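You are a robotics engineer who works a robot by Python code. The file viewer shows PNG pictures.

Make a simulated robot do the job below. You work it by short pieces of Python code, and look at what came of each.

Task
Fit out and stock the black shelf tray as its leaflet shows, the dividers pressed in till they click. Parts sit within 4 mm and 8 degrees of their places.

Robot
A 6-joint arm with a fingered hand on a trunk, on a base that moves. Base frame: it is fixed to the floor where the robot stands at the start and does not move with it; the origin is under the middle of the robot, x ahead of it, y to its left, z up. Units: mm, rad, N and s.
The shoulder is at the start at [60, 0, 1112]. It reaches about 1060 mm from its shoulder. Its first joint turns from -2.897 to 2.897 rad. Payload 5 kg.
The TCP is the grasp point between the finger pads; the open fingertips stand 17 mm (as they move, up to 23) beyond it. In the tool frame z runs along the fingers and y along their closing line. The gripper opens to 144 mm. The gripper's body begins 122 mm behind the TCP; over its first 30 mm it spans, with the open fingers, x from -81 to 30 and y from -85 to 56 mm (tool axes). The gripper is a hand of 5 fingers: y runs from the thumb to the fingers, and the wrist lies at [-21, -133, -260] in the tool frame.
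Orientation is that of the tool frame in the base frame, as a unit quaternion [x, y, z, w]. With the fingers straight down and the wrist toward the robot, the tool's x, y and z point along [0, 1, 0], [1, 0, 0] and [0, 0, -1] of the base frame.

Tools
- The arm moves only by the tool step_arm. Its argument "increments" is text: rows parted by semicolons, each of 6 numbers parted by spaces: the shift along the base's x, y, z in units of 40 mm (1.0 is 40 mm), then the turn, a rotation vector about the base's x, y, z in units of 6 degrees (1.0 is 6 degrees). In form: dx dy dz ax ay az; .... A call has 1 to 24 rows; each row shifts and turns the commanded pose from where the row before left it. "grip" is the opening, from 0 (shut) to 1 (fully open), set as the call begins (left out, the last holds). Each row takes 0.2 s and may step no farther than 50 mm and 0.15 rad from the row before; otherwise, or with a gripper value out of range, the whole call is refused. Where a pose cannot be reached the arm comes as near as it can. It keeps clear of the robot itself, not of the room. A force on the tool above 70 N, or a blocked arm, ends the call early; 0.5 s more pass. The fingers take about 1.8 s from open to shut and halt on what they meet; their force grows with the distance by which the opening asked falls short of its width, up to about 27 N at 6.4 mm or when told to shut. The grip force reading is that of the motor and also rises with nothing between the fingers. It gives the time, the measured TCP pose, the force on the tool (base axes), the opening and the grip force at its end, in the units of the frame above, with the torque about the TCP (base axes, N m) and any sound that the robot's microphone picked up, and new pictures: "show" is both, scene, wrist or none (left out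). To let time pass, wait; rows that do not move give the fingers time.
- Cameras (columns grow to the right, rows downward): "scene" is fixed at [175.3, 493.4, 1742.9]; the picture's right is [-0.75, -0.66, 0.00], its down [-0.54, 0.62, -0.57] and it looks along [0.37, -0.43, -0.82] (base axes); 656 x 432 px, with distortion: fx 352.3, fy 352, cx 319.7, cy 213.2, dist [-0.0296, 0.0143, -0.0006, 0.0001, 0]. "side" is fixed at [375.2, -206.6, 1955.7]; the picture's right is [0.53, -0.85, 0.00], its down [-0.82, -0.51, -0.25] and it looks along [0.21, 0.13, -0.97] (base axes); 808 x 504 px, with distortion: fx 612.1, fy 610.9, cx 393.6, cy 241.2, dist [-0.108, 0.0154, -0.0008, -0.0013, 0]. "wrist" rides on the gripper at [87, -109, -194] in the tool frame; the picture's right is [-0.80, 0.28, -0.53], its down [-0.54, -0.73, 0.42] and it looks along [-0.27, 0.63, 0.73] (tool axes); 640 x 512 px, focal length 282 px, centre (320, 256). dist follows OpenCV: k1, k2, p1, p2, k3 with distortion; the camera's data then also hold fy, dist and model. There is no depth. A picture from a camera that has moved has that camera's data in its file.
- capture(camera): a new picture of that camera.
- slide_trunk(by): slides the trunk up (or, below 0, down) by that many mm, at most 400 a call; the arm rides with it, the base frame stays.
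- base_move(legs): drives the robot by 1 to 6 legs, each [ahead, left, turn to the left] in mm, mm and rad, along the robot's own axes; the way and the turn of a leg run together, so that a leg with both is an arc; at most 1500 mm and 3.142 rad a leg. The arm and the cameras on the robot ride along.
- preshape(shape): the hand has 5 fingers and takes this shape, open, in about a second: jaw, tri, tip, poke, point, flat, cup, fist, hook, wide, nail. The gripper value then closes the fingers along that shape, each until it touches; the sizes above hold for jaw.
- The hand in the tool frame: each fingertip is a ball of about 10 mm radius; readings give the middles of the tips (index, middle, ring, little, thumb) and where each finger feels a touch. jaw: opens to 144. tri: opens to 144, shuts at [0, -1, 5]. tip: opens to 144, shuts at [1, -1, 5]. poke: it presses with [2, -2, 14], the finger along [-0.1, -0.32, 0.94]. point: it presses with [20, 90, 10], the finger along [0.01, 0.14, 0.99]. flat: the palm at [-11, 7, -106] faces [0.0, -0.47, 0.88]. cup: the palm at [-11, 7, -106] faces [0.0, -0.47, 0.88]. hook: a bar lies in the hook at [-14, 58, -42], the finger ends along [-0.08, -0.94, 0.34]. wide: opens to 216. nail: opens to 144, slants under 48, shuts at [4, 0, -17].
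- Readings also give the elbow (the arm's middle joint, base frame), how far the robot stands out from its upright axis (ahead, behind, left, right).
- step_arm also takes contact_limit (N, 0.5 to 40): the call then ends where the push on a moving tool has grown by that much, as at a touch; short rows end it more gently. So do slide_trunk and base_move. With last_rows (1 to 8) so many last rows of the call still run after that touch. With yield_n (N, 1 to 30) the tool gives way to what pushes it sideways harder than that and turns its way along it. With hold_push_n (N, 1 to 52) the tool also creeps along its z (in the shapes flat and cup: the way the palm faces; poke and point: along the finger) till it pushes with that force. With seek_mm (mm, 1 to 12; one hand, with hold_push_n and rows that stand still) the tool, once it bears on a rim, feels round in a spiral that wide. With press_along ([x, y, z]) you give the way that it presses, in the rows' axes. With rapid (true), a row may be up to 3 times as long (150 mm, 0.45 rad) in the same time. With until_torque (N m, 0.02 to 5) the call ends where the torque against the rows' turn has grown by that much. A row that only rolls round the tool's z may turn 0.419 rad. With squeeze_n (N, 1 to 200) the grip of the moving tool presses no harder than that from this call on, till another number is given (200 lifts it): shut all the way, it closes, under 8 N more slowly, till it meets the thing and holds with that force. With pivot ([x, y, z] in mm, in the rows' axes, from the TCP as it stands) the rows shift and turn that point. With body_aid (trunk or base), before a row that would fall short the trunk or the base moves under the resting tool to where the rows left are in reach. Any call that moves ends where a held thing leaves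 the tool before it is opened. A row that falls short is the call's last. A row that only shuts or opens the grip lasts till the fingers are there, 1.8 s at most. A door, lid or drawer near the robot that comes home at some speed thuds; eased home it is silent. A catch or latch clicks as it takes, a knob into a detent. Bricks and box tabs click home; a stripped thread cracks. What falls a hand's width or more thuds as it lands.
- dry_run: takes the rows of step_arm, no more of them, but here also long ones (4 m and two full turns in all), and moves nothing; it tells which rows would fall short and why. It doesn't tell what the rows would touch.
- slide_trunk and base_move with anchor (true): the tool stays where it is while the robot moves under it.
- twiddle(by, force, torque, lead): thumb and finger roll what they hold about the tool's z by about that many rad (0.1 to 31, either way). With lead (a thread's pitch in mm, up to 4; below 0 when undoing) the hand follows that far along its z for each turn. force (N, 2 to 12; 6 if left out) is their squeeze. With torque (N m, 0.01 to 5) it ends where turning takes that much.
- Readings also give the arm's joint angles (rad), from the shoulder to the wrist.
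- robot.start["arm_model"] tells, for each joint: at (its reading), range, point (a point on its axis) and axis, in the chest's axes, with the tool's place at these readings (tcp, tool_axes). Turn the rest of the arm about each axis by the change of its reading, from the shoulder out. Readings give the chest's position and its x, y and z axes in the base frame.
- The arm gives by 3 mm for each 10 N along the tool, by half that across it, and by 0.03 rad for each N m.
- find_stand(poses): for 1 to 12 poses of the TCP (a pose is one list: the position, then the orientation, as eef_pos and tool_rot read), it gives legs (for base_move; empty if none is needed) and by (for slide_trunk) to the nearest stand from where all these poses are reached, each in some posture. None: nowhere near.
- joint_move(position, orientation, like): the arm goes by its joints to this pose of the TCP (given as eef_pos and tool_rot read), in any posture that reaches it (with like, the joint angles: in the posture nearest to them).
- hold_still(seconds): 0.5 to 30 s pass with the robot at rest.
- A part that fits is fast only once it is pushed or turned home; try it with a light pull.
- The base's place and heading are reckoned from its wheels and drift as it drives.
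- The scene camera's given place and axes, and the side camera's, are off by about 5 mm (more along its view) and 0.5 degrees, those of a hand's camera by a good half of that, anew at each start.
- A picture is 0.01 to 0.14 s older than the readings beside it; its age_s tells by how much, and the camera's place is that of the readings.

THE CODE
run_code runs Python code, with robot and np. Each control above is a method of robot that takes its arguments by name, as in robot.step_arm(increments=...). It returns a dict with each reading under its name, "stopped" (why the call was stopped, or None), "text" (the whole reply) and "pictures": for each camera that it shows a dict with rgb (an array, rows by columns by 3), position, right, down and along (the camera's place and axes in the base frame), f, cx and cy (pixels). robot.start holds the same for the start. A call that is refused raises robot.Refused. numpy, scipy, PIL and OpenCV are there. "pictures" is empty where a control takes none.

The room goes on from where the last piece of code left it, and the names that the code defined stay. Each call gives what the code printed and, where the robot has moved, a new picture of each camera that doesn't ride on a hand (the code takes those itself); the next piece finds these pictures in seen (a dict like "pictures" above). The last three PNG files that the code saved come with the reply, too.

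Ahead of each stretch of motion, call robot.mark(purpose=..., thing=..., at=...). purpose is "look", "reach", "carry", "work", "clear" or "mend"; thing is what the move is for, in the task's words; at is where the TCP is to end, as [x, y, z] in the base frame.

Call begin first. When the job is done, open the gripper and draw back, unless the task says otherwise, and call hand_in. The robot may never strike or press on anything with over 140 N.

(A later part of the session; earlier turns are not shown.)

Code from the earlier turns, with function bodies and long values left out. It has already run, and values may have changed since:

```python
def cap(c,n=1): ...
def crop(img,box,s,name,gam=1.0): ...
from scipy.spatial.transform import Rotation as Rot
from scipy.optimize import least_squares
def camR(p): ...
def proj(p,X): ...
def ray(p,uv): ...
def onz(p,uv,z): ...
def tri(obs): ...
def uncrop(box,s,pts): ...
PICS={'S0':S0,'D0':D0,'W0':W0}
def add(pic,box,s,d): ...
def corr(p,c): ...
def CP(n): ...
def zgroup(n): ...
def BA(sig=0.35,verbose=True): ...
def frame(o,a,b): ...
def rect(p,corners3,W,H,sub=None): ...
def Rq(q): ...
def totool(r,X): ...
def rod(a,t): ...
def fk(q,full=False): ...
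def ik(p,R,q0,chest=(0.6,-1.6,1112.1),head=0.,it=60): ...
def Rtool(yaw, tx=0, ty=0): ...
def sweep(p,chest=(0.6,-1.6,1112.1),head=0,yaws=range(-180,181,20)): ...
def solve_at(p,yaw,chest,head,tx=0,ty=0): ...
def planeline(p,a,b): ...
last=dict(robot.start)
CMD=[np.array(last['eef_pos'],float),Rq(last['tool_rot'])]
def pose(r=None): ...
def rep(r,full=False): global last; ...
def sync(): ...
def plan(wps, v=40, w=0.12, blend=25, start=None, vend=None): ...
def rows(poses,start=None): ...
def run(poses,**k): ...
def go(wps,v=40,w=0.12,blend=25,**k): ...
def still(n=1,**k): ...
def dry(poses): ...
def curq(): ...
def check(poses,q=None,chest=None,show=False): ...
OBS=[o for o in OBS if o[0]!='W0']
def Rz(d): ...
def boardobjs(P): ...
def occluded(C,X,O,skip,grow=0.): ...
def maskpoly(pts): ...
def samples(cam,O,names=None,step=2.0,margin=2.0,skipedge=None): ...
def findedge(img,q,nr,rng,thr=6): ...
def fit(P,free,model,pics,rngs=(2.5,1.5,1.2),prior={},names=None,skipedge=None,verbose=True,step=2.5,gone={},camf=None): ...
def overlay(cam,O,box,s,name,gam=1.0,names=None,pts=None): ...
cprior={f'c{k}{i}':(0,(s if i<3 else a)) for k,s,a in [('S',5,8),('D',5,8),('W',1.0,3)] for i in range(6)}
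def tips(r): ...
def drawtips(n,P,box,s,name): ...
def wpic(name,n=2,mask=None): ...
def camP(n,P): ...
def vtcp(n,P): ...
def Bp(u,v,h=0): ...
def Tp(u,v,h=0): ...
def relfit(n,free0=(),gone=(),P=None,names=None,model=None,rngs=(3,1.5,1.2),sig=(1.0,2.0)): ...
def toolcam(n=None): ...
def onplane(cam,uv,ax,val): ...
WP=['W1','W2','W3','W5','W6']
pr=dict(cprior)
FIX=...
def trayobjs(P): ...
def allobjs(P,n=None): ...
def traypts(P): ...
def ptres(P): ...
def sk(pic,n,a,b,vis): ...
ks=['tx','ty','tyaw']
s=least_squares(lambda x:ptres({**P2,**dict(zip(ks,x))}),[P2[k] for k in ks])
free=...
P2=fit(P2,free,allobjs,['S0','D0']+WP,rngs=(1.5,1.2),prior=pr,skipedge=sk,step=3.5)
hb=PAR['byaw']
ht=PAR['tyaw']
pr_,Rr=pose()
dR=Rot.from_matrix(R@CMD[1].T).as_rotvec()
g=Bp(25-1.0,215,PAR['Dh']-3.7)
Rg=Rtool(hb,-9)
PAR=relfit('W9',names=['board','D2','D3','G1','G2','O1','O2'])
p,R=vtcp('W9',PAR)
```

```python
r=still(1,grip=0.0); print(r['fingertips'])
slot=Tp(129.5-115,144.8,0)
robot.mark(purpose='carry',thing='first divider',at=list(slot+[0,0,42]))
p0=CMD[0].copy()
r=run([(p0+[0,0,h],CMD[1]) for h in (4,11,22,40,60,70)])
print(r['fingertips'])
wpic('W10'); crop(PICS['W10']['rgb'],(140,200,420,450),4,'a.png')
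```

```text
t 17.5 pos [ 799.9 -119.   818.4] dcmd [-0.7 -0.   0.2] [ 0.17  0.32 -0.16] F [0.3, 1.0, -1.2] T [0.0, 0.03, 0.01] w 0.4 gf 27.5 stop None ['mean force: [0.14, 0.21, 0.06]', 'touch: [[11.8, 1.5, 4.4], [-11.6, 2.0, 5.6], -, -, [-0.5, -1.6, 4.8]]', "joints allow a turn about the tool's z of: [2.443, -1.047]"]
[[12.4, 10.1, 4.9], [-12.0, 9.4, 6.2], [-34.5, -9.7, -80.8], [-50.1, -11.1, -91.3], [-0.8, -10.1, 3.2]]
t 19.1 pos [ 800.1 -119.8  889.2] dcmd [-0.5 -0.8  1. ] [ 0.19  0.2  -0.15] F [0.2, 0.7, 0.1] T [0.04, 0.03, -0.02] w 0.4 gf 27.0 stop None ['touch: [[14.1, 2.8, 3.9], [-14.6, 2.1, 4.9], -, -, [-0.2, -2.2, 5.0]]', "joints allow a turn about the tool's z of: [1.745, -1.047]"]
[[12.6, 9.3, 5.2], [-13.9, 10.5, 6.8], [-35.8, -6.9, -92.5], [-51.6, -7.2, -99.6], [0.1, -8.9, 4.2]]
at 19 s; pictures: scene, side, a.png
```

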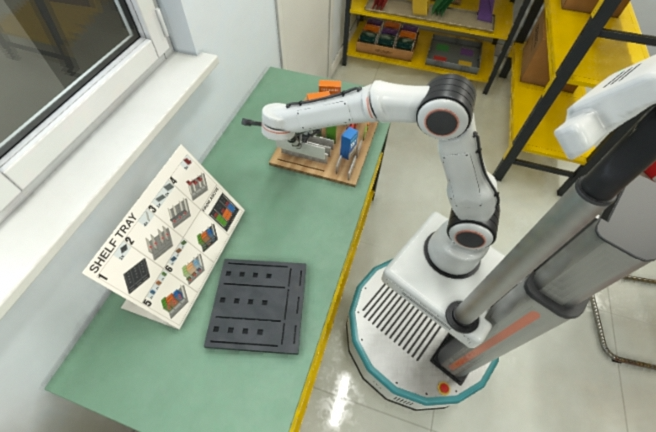

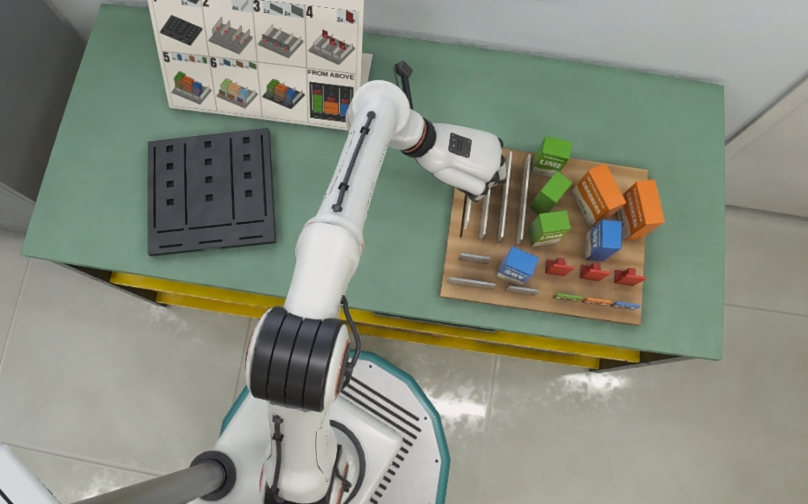

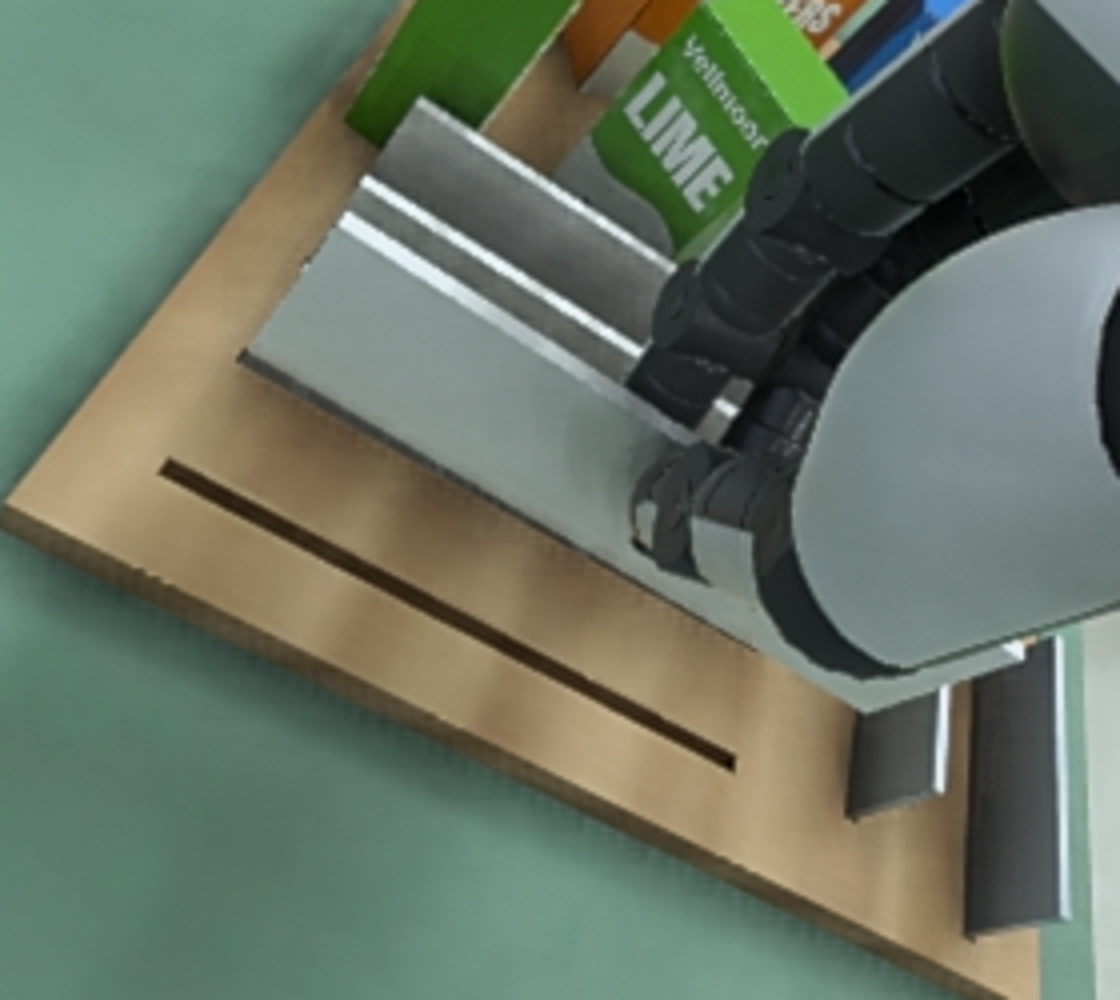

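```python
ps=plan([(slot+[0,0,80],Rtool(ht,-9))],v=45)
check(ps); check(plan([(slot+[0,0,80],Rtool(ht,-9)),(slot+[0,0,38],Rtool(ht,-9))],v=45)); dry(ps)
```

```text
16 rows; max err 0.0 max dq [0.08 0.1  0.17 0.09 0.13 0.11] min|q5| 1.42 end [-1.36  1.02  0.71 -1.61  2.49  1.23]
17 rows; max err 0.0 max dq [0.08 0.12 0.21 0.11 0.15 0.14] min|q5| 1.42 end [-1.36  1.05  0.76 -1.49  2.36  1.37]
16 rows; every row is in reach
fingertips at the last pose, as now bent (base frame): [[496.0, 442.0, 858.0], [475.0, 425.0, 857.0], [438.0, 437.0, 952.0], [424.0, 429.0, 959.0], [475.0, 449.0, 856.0]]
at 19 s; pictures: scene, side
```

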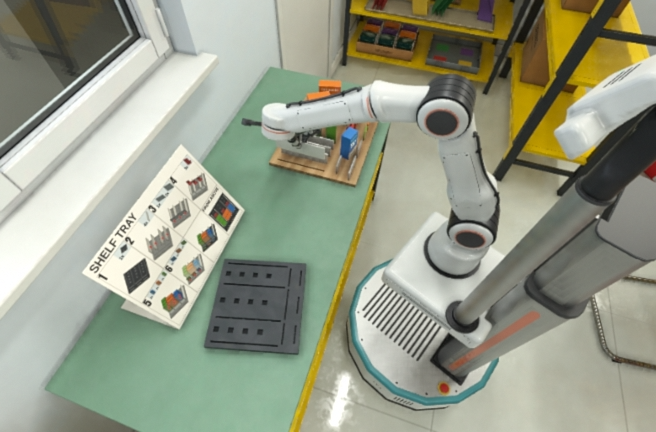

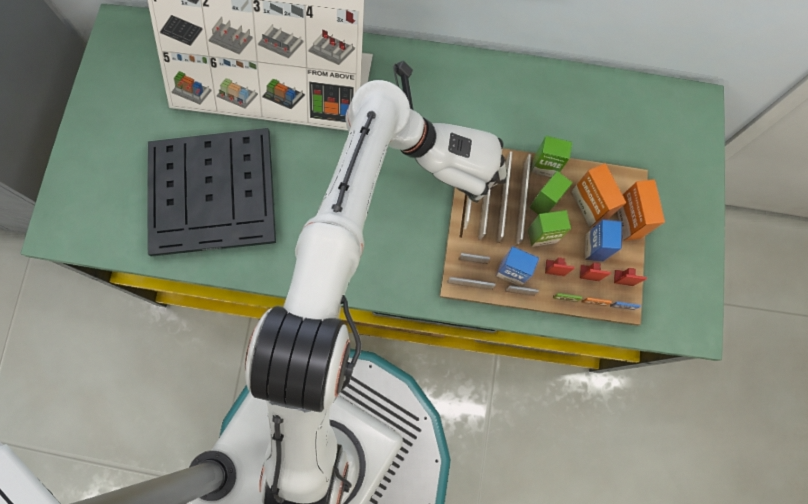

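```python
r=run(ps); print(r['fingertips'])
wpic('W11',4); crop(PICS['W11']['rgb'],(0,0,640,512),2,'a.png',0.7); overlay(camP('W11',PAR),trayobjs(PAR),(140,180,440,460),4,'b.png',0.6)
```

```text
t 23.6 pos [479.6 440.1 860.7] dcmd [-1.1 -1.1 -0.5] [-0.08 -0.01 -0.25] F [-0.3, -0.7, -0.1] T [-0.03, -0.02, -0.03] w 0.4 gf 27.1 stop None ['touch: [[13.6, 2.7, 4.1], [-8.5, 2.0, 5.2], -, -, [0.8, -2.5, 5.1]]', "joints allow a turn about the tool's z of: [0.0, -4.014]"]
[[13.2, 9.1, 4.7], [-10.1, 9.5, 5.2], [-35.8, -6.9, -92.5], [-51.6, -7.2, -99.6], [0.8, -9.5, 3.6]]
at 24 s; pictures: scene, side, a.png, b.png
```

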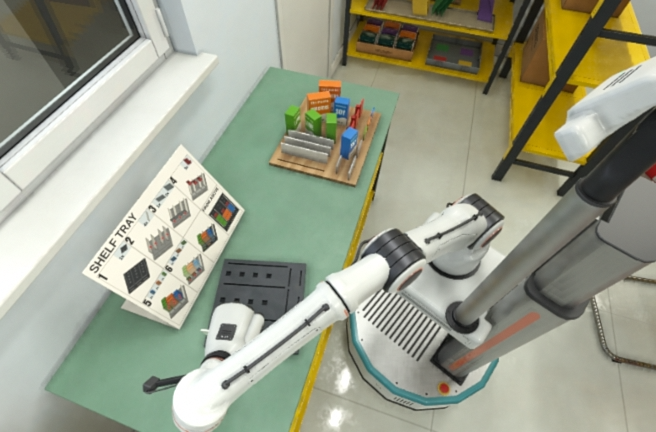

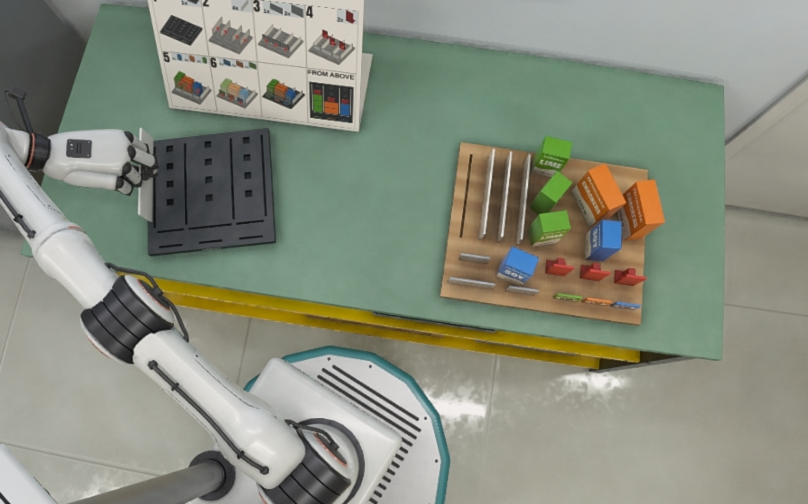

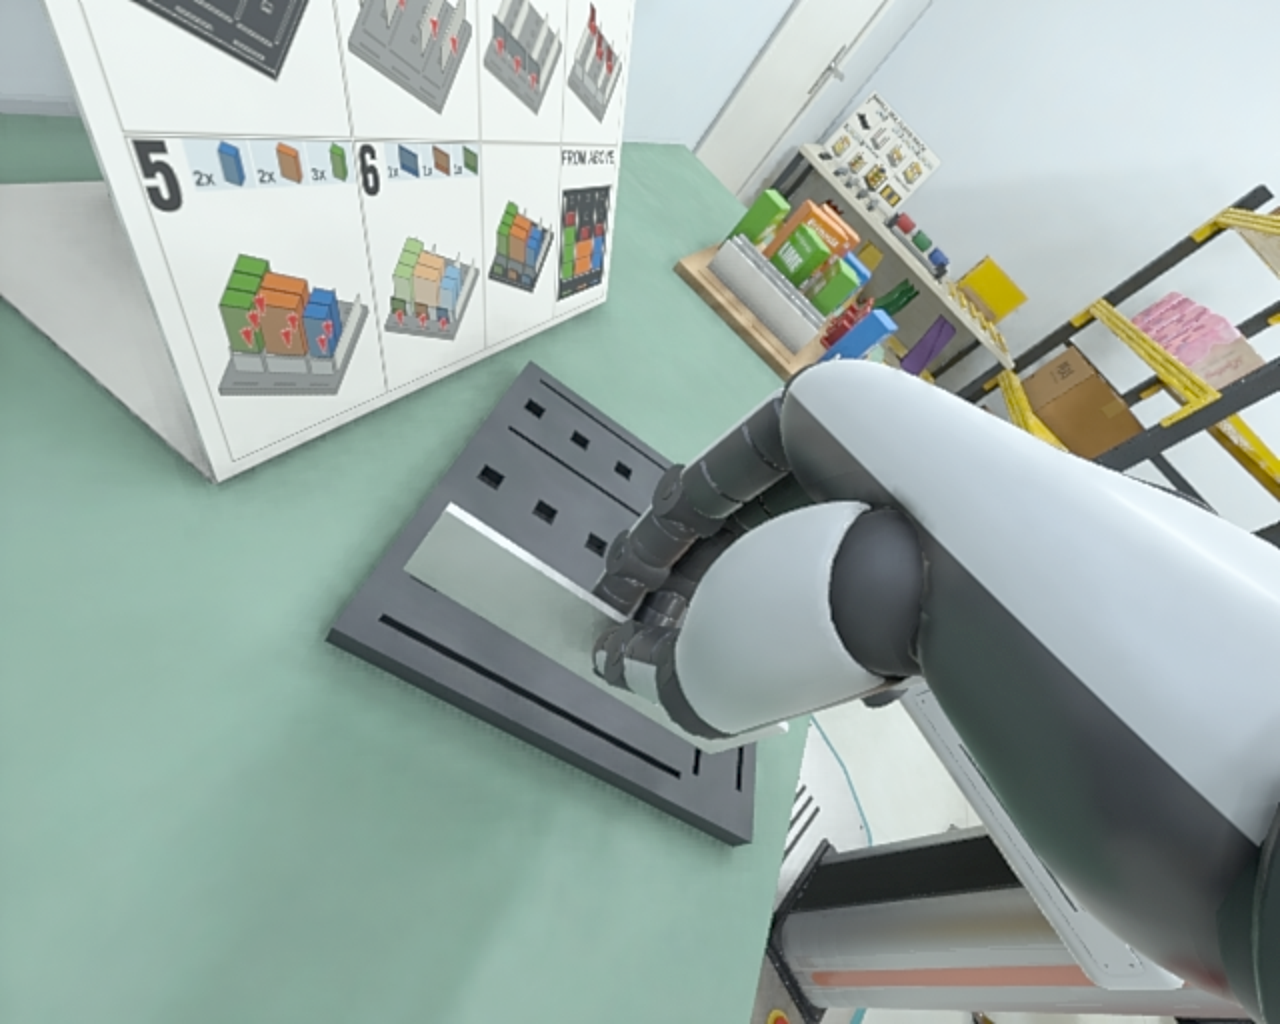

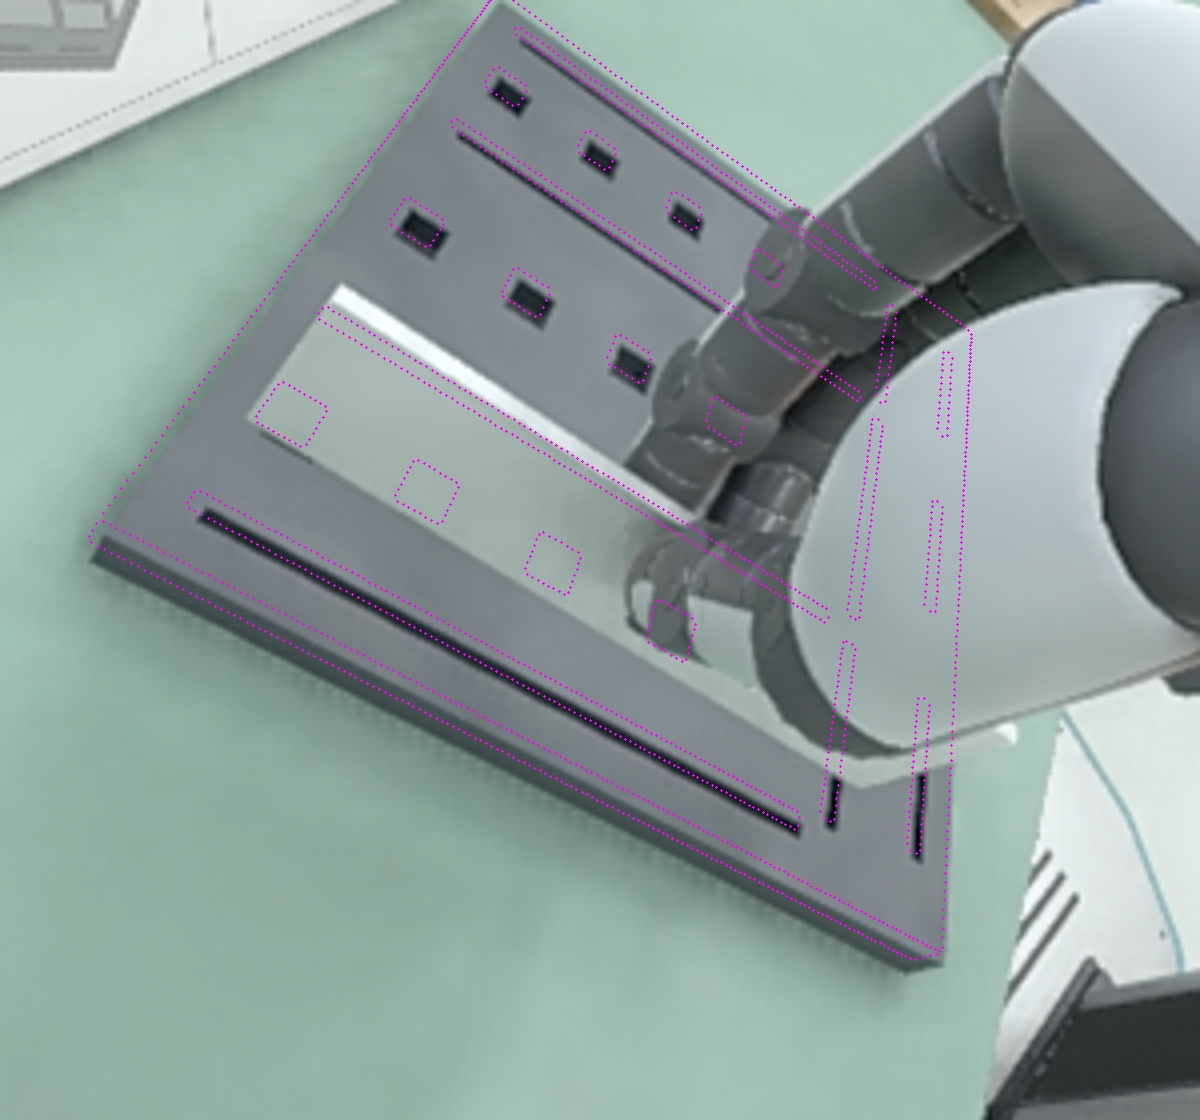

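```python
def fpic(name,n=4):
    PICS[name]=cap('side' if name[0]=='D' else 'scene',n); return PICS[name]
fpic('D11',6)
MASK_SHUT=maskpoly([(640,265),(430,175),(395,180),(335,225),(294,292),(305,310),(292,330),(298,342),(352,373),(465,352),(520,440),(600,511),(640,511)])
PICS['W11']['mask']=MASK_SHUT
def heldbox(P,tp,R0,dims):
    # pose about the top-edge centre, in tool frame; R0: nominal axes (u,v,up) in tool frame
    p,R=tp; Ro=R@R0@Rot.from_rotvec(np.radians([P['hru'],P['hrv'],P['hrz']])).as_matrix()
    top=p+R@R0@np.array([P['hu'],P['hv'],P['hz']]); h=np.array(dims)/2
    return (top-Ro[:,2]*h[2],Ro,h)
R0D=Rtool(0,-9).T   # object axes in the tool frame (u along tool y)
P2=dict(PAR); P2.update(hu=0.5,hv=0.5,hz=3.3,hru=0.,hrv=0.,hrz=0.,DH=55.,tz=776.6,tt=15.)
for i in range(6): P2[f'eW11_{i}']=0.
# coarse start from corners
cb=(140,180)
def cres(x):
    Q={**P2,**dict(zip(['tx','ty','tyaw','tz'],x))}; O=trayobjs(Q); c,R,h=O['sd0']
    X=[c+R[:,1]*h[1],c-R[:,1]*h[1],O['sh13'][0],O['sh12'][0],O['sh11'][0],O['sh23'][0],O['sh22'][0],O['sh21'][0]]
    return (proj(camP('W11',Q),X)-uncrop(cb,4,[(200,513),(801,831),(422,233),(530,304),(632,369),(510,97),(600,161),(686,220)])).ravel()
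s=least_squares(cres,[P2[k] for k in ['tx','ty','tyaw','tz']]); print(s.x,s.fun); P2.update(zip(['tx','ty','tyaw','tz'],s.x))
hk=['hu','hv','hz','hru','hrv','hrz','DH']
def hres(x):
    Q={**P2,**dict(zip(hk,x))}; c,R,h=heldbox(Q,vtcp('W11',Q),R0D,(4,180,Q['DH']))
    X=c+(np.array([[1,1,1],[-1,1,1],[-1,1,-1],[-1,-1,-1],[-1,-1,1]])*h)@R.T
    return np.r_[(proj(camP('W11',Q),X)-uncrop(cb,4,[(342,282),(329,300),(247,417),(861,787),(1016,742)])).ravel()/0.4,(Q['DH']-55)/2,Q['hu']/1]
s=least_squares(hres,[P2[k] for k in hk]); print(s.x,s.fun); P2.update(zip(hk,s.x))
def m11(P,n):
    O=trayobjs(P); O['held']=heldbox(P,vtcp('W11',P),R0D,(4,180,P['DH'])); return O
tk=['tx','ty','tyaw','tz','tt','tW','tH','sw','sl','hs','hv','fv','lv']
P2=fit(P2,tk+hk,m11,['W11'],rngs=(2,1.5,1.2),step=2,prior={'DH':(55,1),'hu':(0.5,0.5)})
print({k:round(float(P2[k]),2) for k in tk+hk})
overlay(camP('W11',P2),m11(P2,0),(140,180,440,460),4,'a.png',0.6); overlay(camP('D11',P2),m11(P2,0),(110,110,290,265),7,'b.png',0.6)
```

```text
[424.38 307.7  -29.35 743.12] [-22.22  15.42 -23.   -48.89  23.95  18.63  20.86   7.18  16.98  -3.37   0.35  11.06  -0.52   2.62  -2.26  -5.22]
[ 0.5   1.21  3.46  1.11 -4.04 -1.12 54.6 ] [-0.81  1.22  0.79 -1.16 -0.18 -0.04 -0.05 -0.18  0.21  0.27 -0.2   0.5 ]
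fit: [('W11', 371, 0.13)]
{'tx': 425.09, 'ty': 311.47, 'tyaw': -29.58, 'tz': 744.48, 'tt': 14.47, 'tW': 258.75, 'tH': 246.12, 'sw': 4.24, 'sl': 179.47, 'hs': 5.29, 'hv': 1.23, 'fv': 43.72, 'lv': 8.92, 'hu': 0.07, 'hz': 3.8, 'hru': 1.28, 'hrv': -4.04, 'hrz': -1.11, 'DH': 55.13}
at 24 s; pictures: a.png, b.png
```

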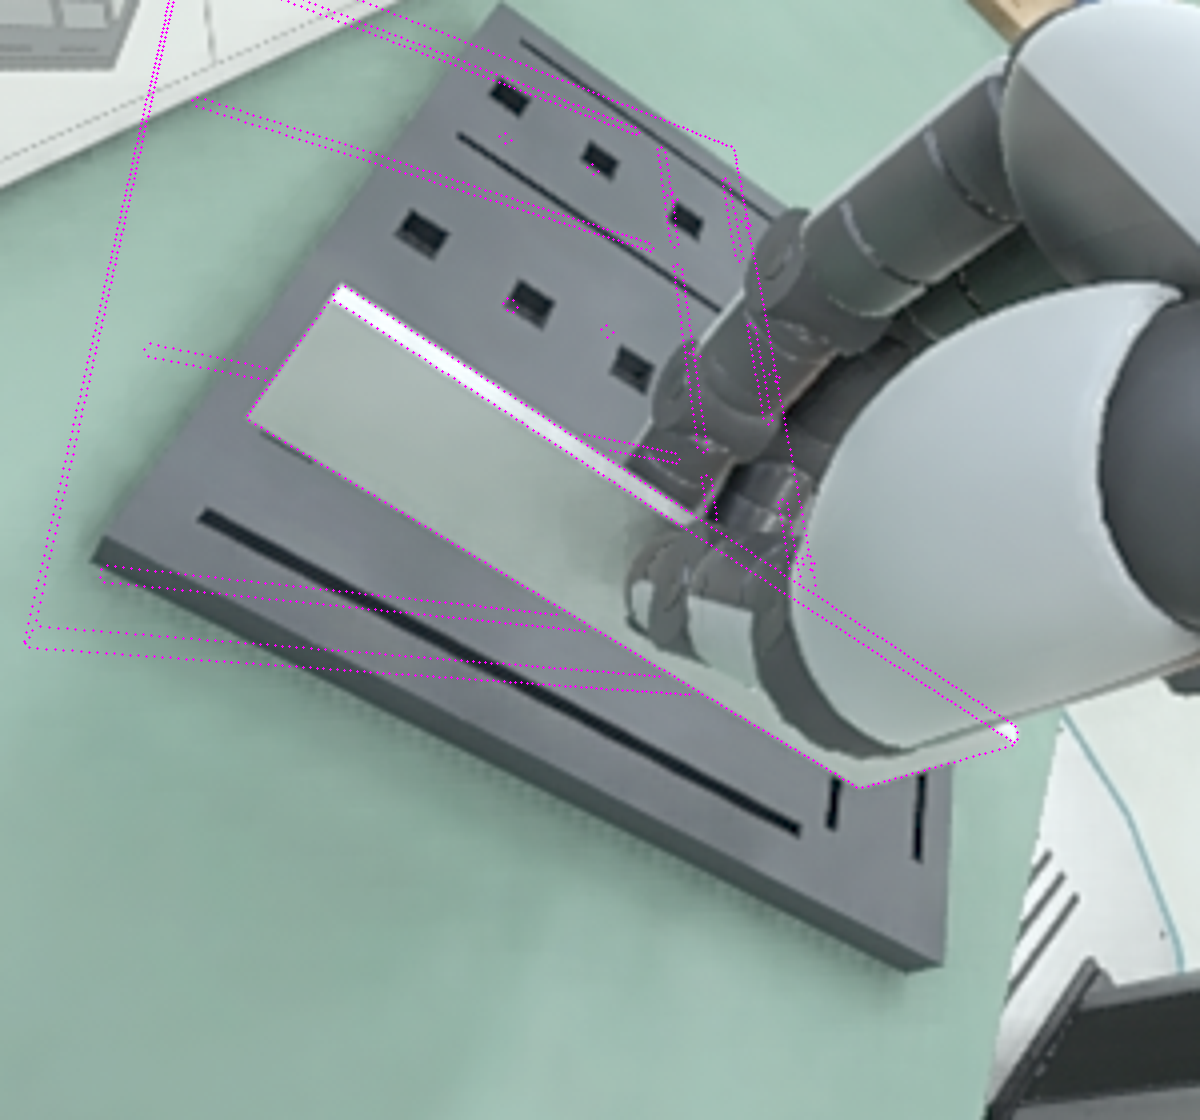

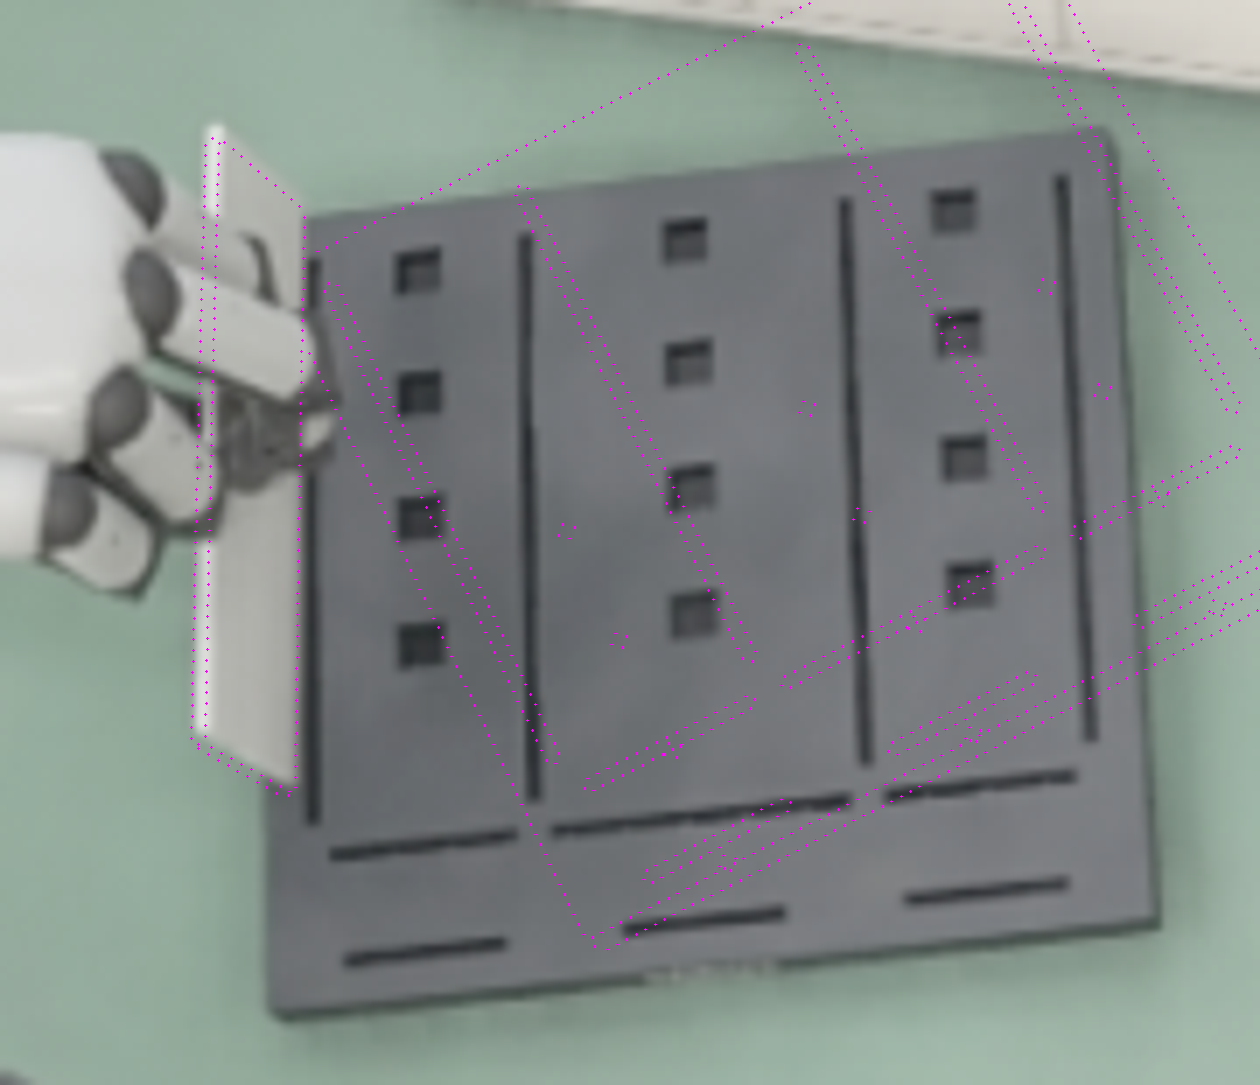

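```python
def heldbox(P,tp,R0,dims):
    p,R=tp; Ro=R@R0@Rot.from_rotvec(np.radians([P['gru'],P['grv'],P['grz']])).as_matrix()
    top=p+R@R0@np.array([P['gu'],P['gv'],P['gz']]); h=np.array(dims)/2
    return (top-Ro[:,2]*h[2],Ro,h)
hk=['gu','gv','gz','gru','grv','grz']
P2=dict(PAR); P2.update(gu=0.1,gv=1.2,gz=3.8,gru=1.28,grv=-4.04,grz=-1.1,DH=55.,tz=776.6,tt=15.)
for i in range(6): P2[f'eW11_{i}']=0.
s=least_squares(cres,[P2[k] for k in ['tx','ty','tyaw','tz']]); print(s.x,s.fun); P2.update(zip(['tx','ty','tyaw','tz'],s.x))
tk=['tx','ty','tyaw','tz','tt','tW','tH','sw','sl','sv','hs','hv','fv','lv','sA']
P2=fit(P2,tk+hk+['DH'],m11,['W11'],rngs=(1.5,1.2),step=2,prior={'DH':(55,1),'gu':(0.5,0.5),'sA':(115,0.1),'sv':(144.8,0.1)})
print({k:round(float(P2[k]),2) for k in tk+hk+['DH']})
overlay(camP('W11',P2),m11(P2,0),(140,180,440,460),4,'a.png',0.6); overlay(camP('D11',P2),m11(P2,0),(110,110,290,265),7,'b.png',0.6)
```

```text
[354.   362.68 -52.36 778.35] [-0.15 -0.24  0.16 -0.04 -0.01  0.36  0.09 -0.07  0.11 -0.02 -0.2   0.14 -0.02 -0.12  0.03  0.07]
fit: [('W11', 918, 0.06)]
{'tx': 353.15, 'ty': 363.62, 'tyaw': -52.48, 'tz': 778.66, 'tt': 15.38, 'tW': 259.96, 'tH': 250.33, 'sw': 4.16, 'sl': 181.3, 'sv': 144.8, 'hs': 13.77, 'hv': 107.33, 'fv': 44.91, 'lv': 12.82, 'sA': 114.91, 'gu': 0.07, 'gv': 1.23, 'gz': 3.81, 'gru': 1.28, 'grv': -4.05, 'grz': -1.11, 'DH': 55.14}
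at 24 s; pictures: a.png, b.png
```

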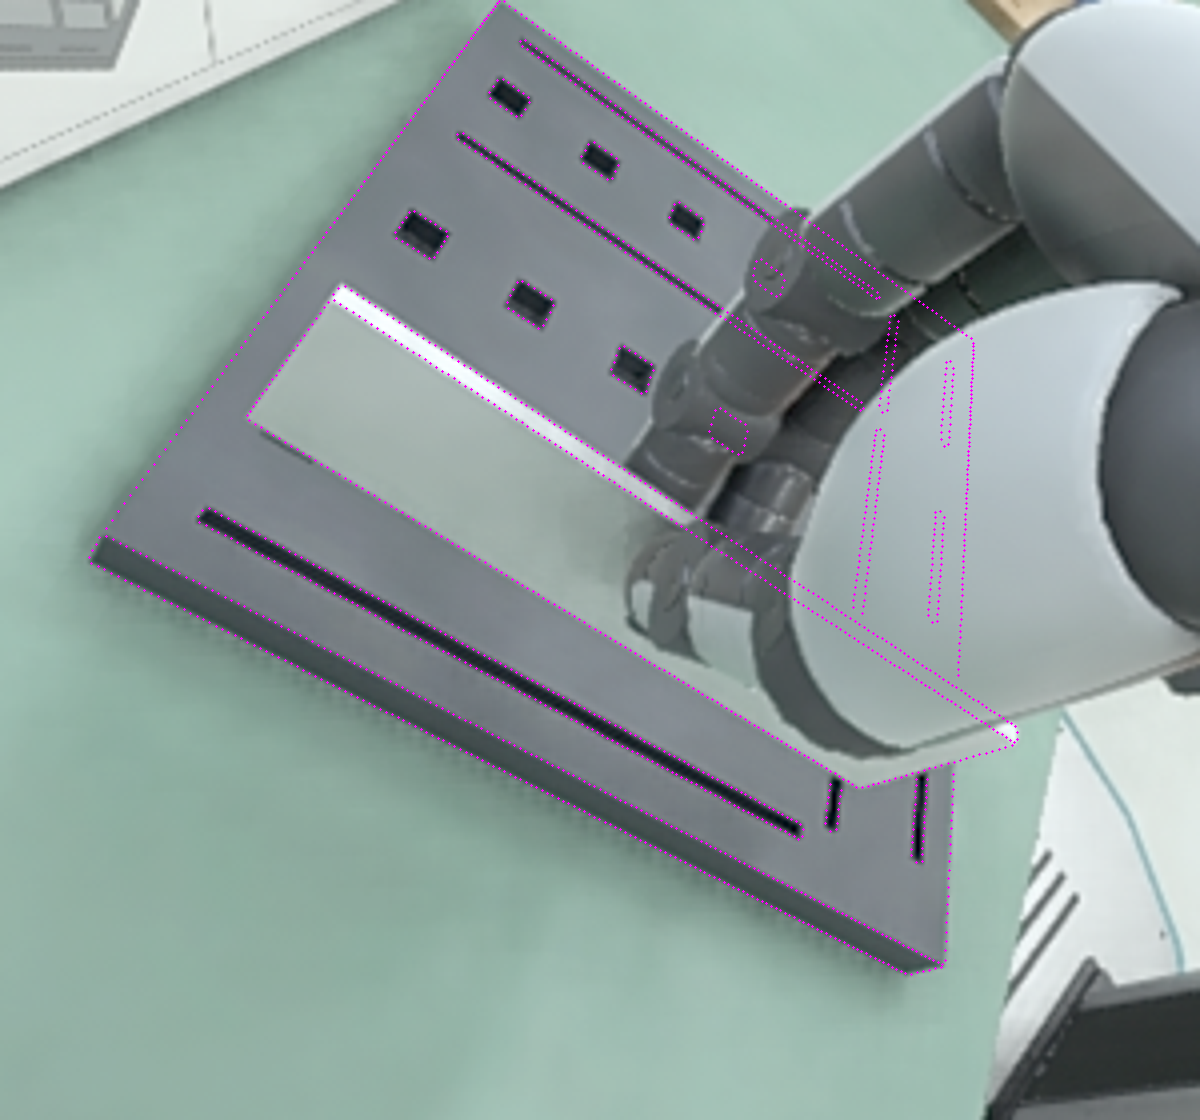

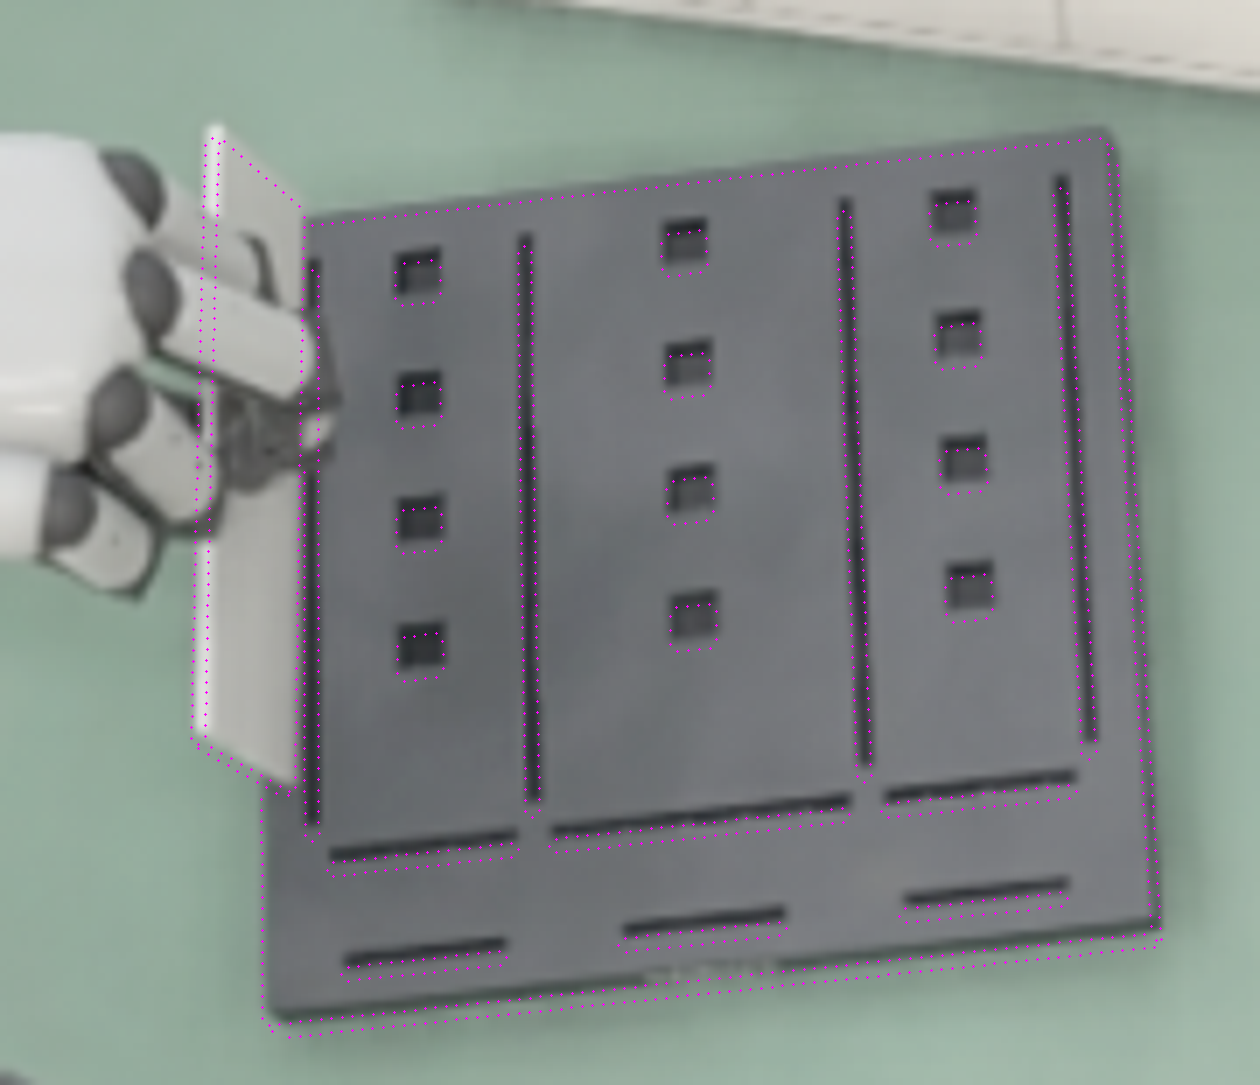

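```python
PAR=P2; PAR.update(tW=260.,tH=250.,DH=55.); ht=PAR['tyaw']
def Tframe(P=None):
    P=P or PAR; return np.array([P['tx'],P['ty'],P['tz']]),Rz(P['tyaw'])
HELD=dict(R0=R0D,dims=(4,180,55.),extra=lambda P:{})
PLACED={}   # name -> (u,v,dims,top height) in the tray frame
def placedobjs(P):
    o,R=Tframe(P); return {k:(o+R@np.array([u,v,h/2]),R,np.array([w/2,d/2,h/2])) for k,(u,v,w,d,h) in PLACED.items()}
def heldmodel(n0):
    def m(P,n):
        O=trayobjs(P); O.update(placedobjs(P)); O['held']=heldbox(P,vtcp(n0,P),HELD['R0'],HELD['dims']); return O
    return m
def objpose(n,P=None):
    P=P or PAR; c,R,h=heldbox(P,vtcp(n,P),HELD['R0'],HELD['dims']); o,Rt=Tframe(P)
    return (c-R[:,2]*h[2]-o)@Rt,Rt.T@R     # bottom centre and axes in the tray frame
def measure(n,goal,rngs=(2.5,1.5,1.2),show=True,sunk=False,box=(140,180,440,460),gprior={},fresh=True,mask=None):
    global PAR
    if fresh: wpic(n,4,MASK_SHUT if mask is None else mask)
    ek=[f'e{n}_{i}' for i in range(6)]; P=dict(PAR)
    for k in ek: P.setdefault(k,0.)
    pr={k:(0,0.5 if i<3 else 1.0) for i,k in enumerate(ek)}
    tn=list(trayobjs(P))
    P=fit(P,ek,heldmodel(n),[n],rngs=rngs,step=2,prior=pr,names=tn,verbose=False)
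    pr=dict(gu=(None,0.7),gv=(None,2),gz=(None,1),gru=(None,2),grv=(None,2),grz=(None,2)); pr.update(gprior)
    P=fit(P,hk,heldmodel(n),[n],rngs=rngs,step=1.5,prior=pr,names=['held'],skipedge=(lambda pic,o,a,b,vis:a[2]==-1 and b[2]==-1) if sunk else None)
    PAR=P; b,R=objpose(n)
    print('grip',[round(float(P[k]),2) for k in hk],'| bottom off',b-np.r_[goal[:2],0],'rot',np.degrees(Rot.from_matrix(R).as_rotvec()),'| vtcp-cmd',vtcp(n,P)[0]-CMD[0])
    if show: overlay(camP(n,P),heldmodel(n)(P,n),box,4,'a.png',0.6)
    return b,R
def aim(n,goal,Rgoal=np.eye(3)):
    # commanded pose that puts the held part's bottom centre at goal (tray frame)
    b,R=objpose(n); o,Rt=Tframe(); p,Rv=vtcp(n,PAR)
    dR=Rt@Rgoal@R.T@Rt.T; bw=o+Rt@b; gw=o+Rt@np.array(goal,float)
    return CMD[0]+(gw+dR@(p-bw)-p),dR@CMD[1]
SD=[130-115,130-49,130+49,130+115]; SV=PAR['sv']
g=(SD[0],SV,3.0)
print(objpose('W11'))
go([aim('W11',g)],v=14,w=0.05)
measure('W12',g);
```

```text
(array([ 21.69, 148.86,  31.86]), array([[ 1.  ,  0.02, -0.07],
       [-0.02,  1.  , -0.02],
       [ 0.07,  0.02,  1.  ]]))
t 24.9 pos [475.  442.7 833.2] dcmd [-1.4  0.9  0.7] [ 0.12 -0.11 -0.16] F [0.0, -0.2, -0.2] T [0.07, 0.07, 0.01] w 0.4 gf 27.1 stop None ['touch: [[11.7, 3.0, 5.1], [-12.0, 2.6, 4.0], -, -, [0.0, -1.5, 5.4]]', "joints allow a turn about the tool's z of: [0.175, -1.92]"]
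fit: [('W12', 257, 0.06)]
grip [0.24, 0.01, 3.67, 0.18, -4.55, -2.69] | bottom off [-2.55 -1.57  2.45] rot [-1.06 -0.57 -1.39] | vtcp-cmd [-1.98  0.57 -0.05]
at 25 s; pictures: scene, side, a.png
```

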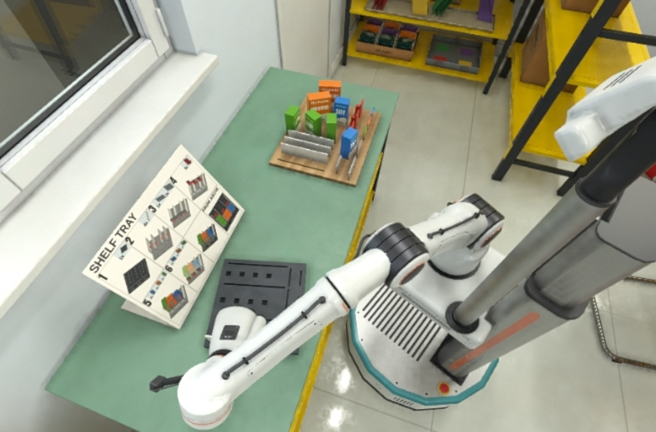

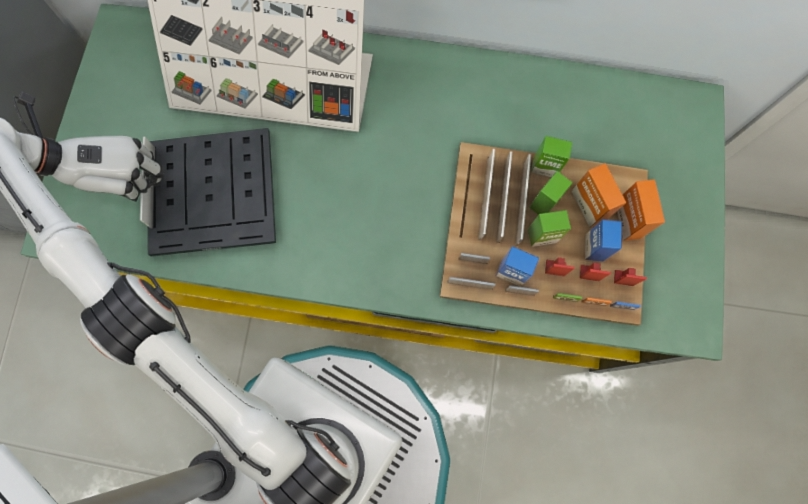

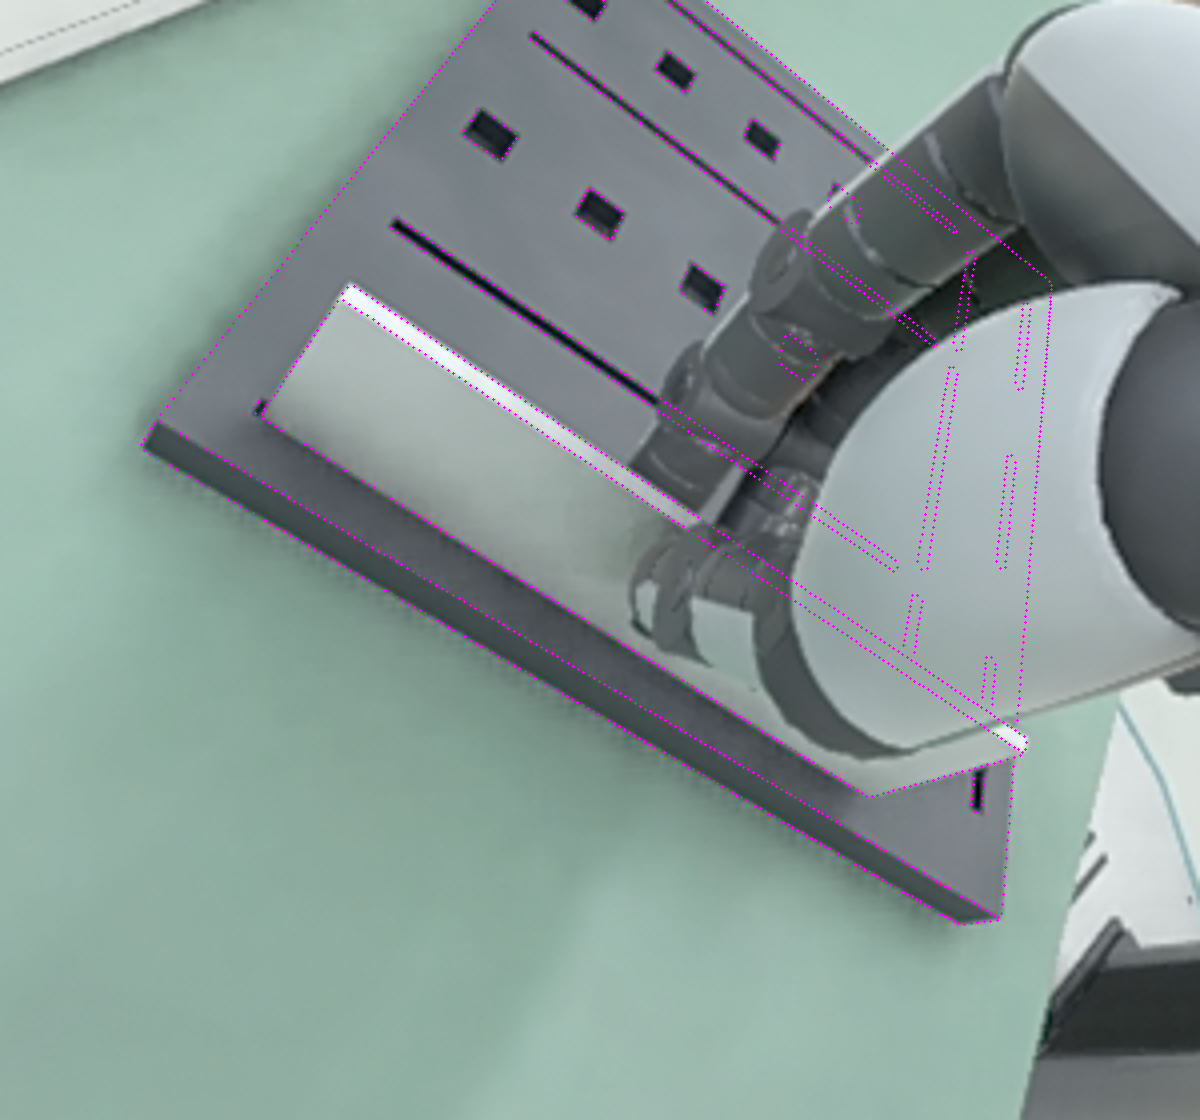

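```python
def Rp(deg): return Rot.from_euler('x',deg,degrees=True).as_matrix()
g=(SD[0],SV,3.5)
a=aim('W12',g,Rp(-1.5)); run([a,a])
measure('W13',g);
```

```text
t 25.6 pos [479.4 441.6 835.3] dcmd [-0.4  1.1  1.7] [ 0.02  0.27 -0.12] F [1.1, -0.3, -1.0] T [0.0, -0.03, 0.0] w 0.4 gf 27.2 stop None ['touch: [[11.8, 3.3, 5.2], [-11.2, 2.8, 5.2], -, -, [-0.1, -1.8, 4.9]]', "joints allow a turn about the tool's z of: [0.175, -1.92]"]
fit: [('W13', 260, 0.05)]
grip [0.3, 0.03, 3.6, 0.05, -4.38, -2.74] | bottom off [ 0.58 -0.01  4.63] rot [-1.89  0.39 -0.07] | vtcp-cmd [-1.17  0.08  1.14]
at 26 s; pictures: scene, side, a.png
```

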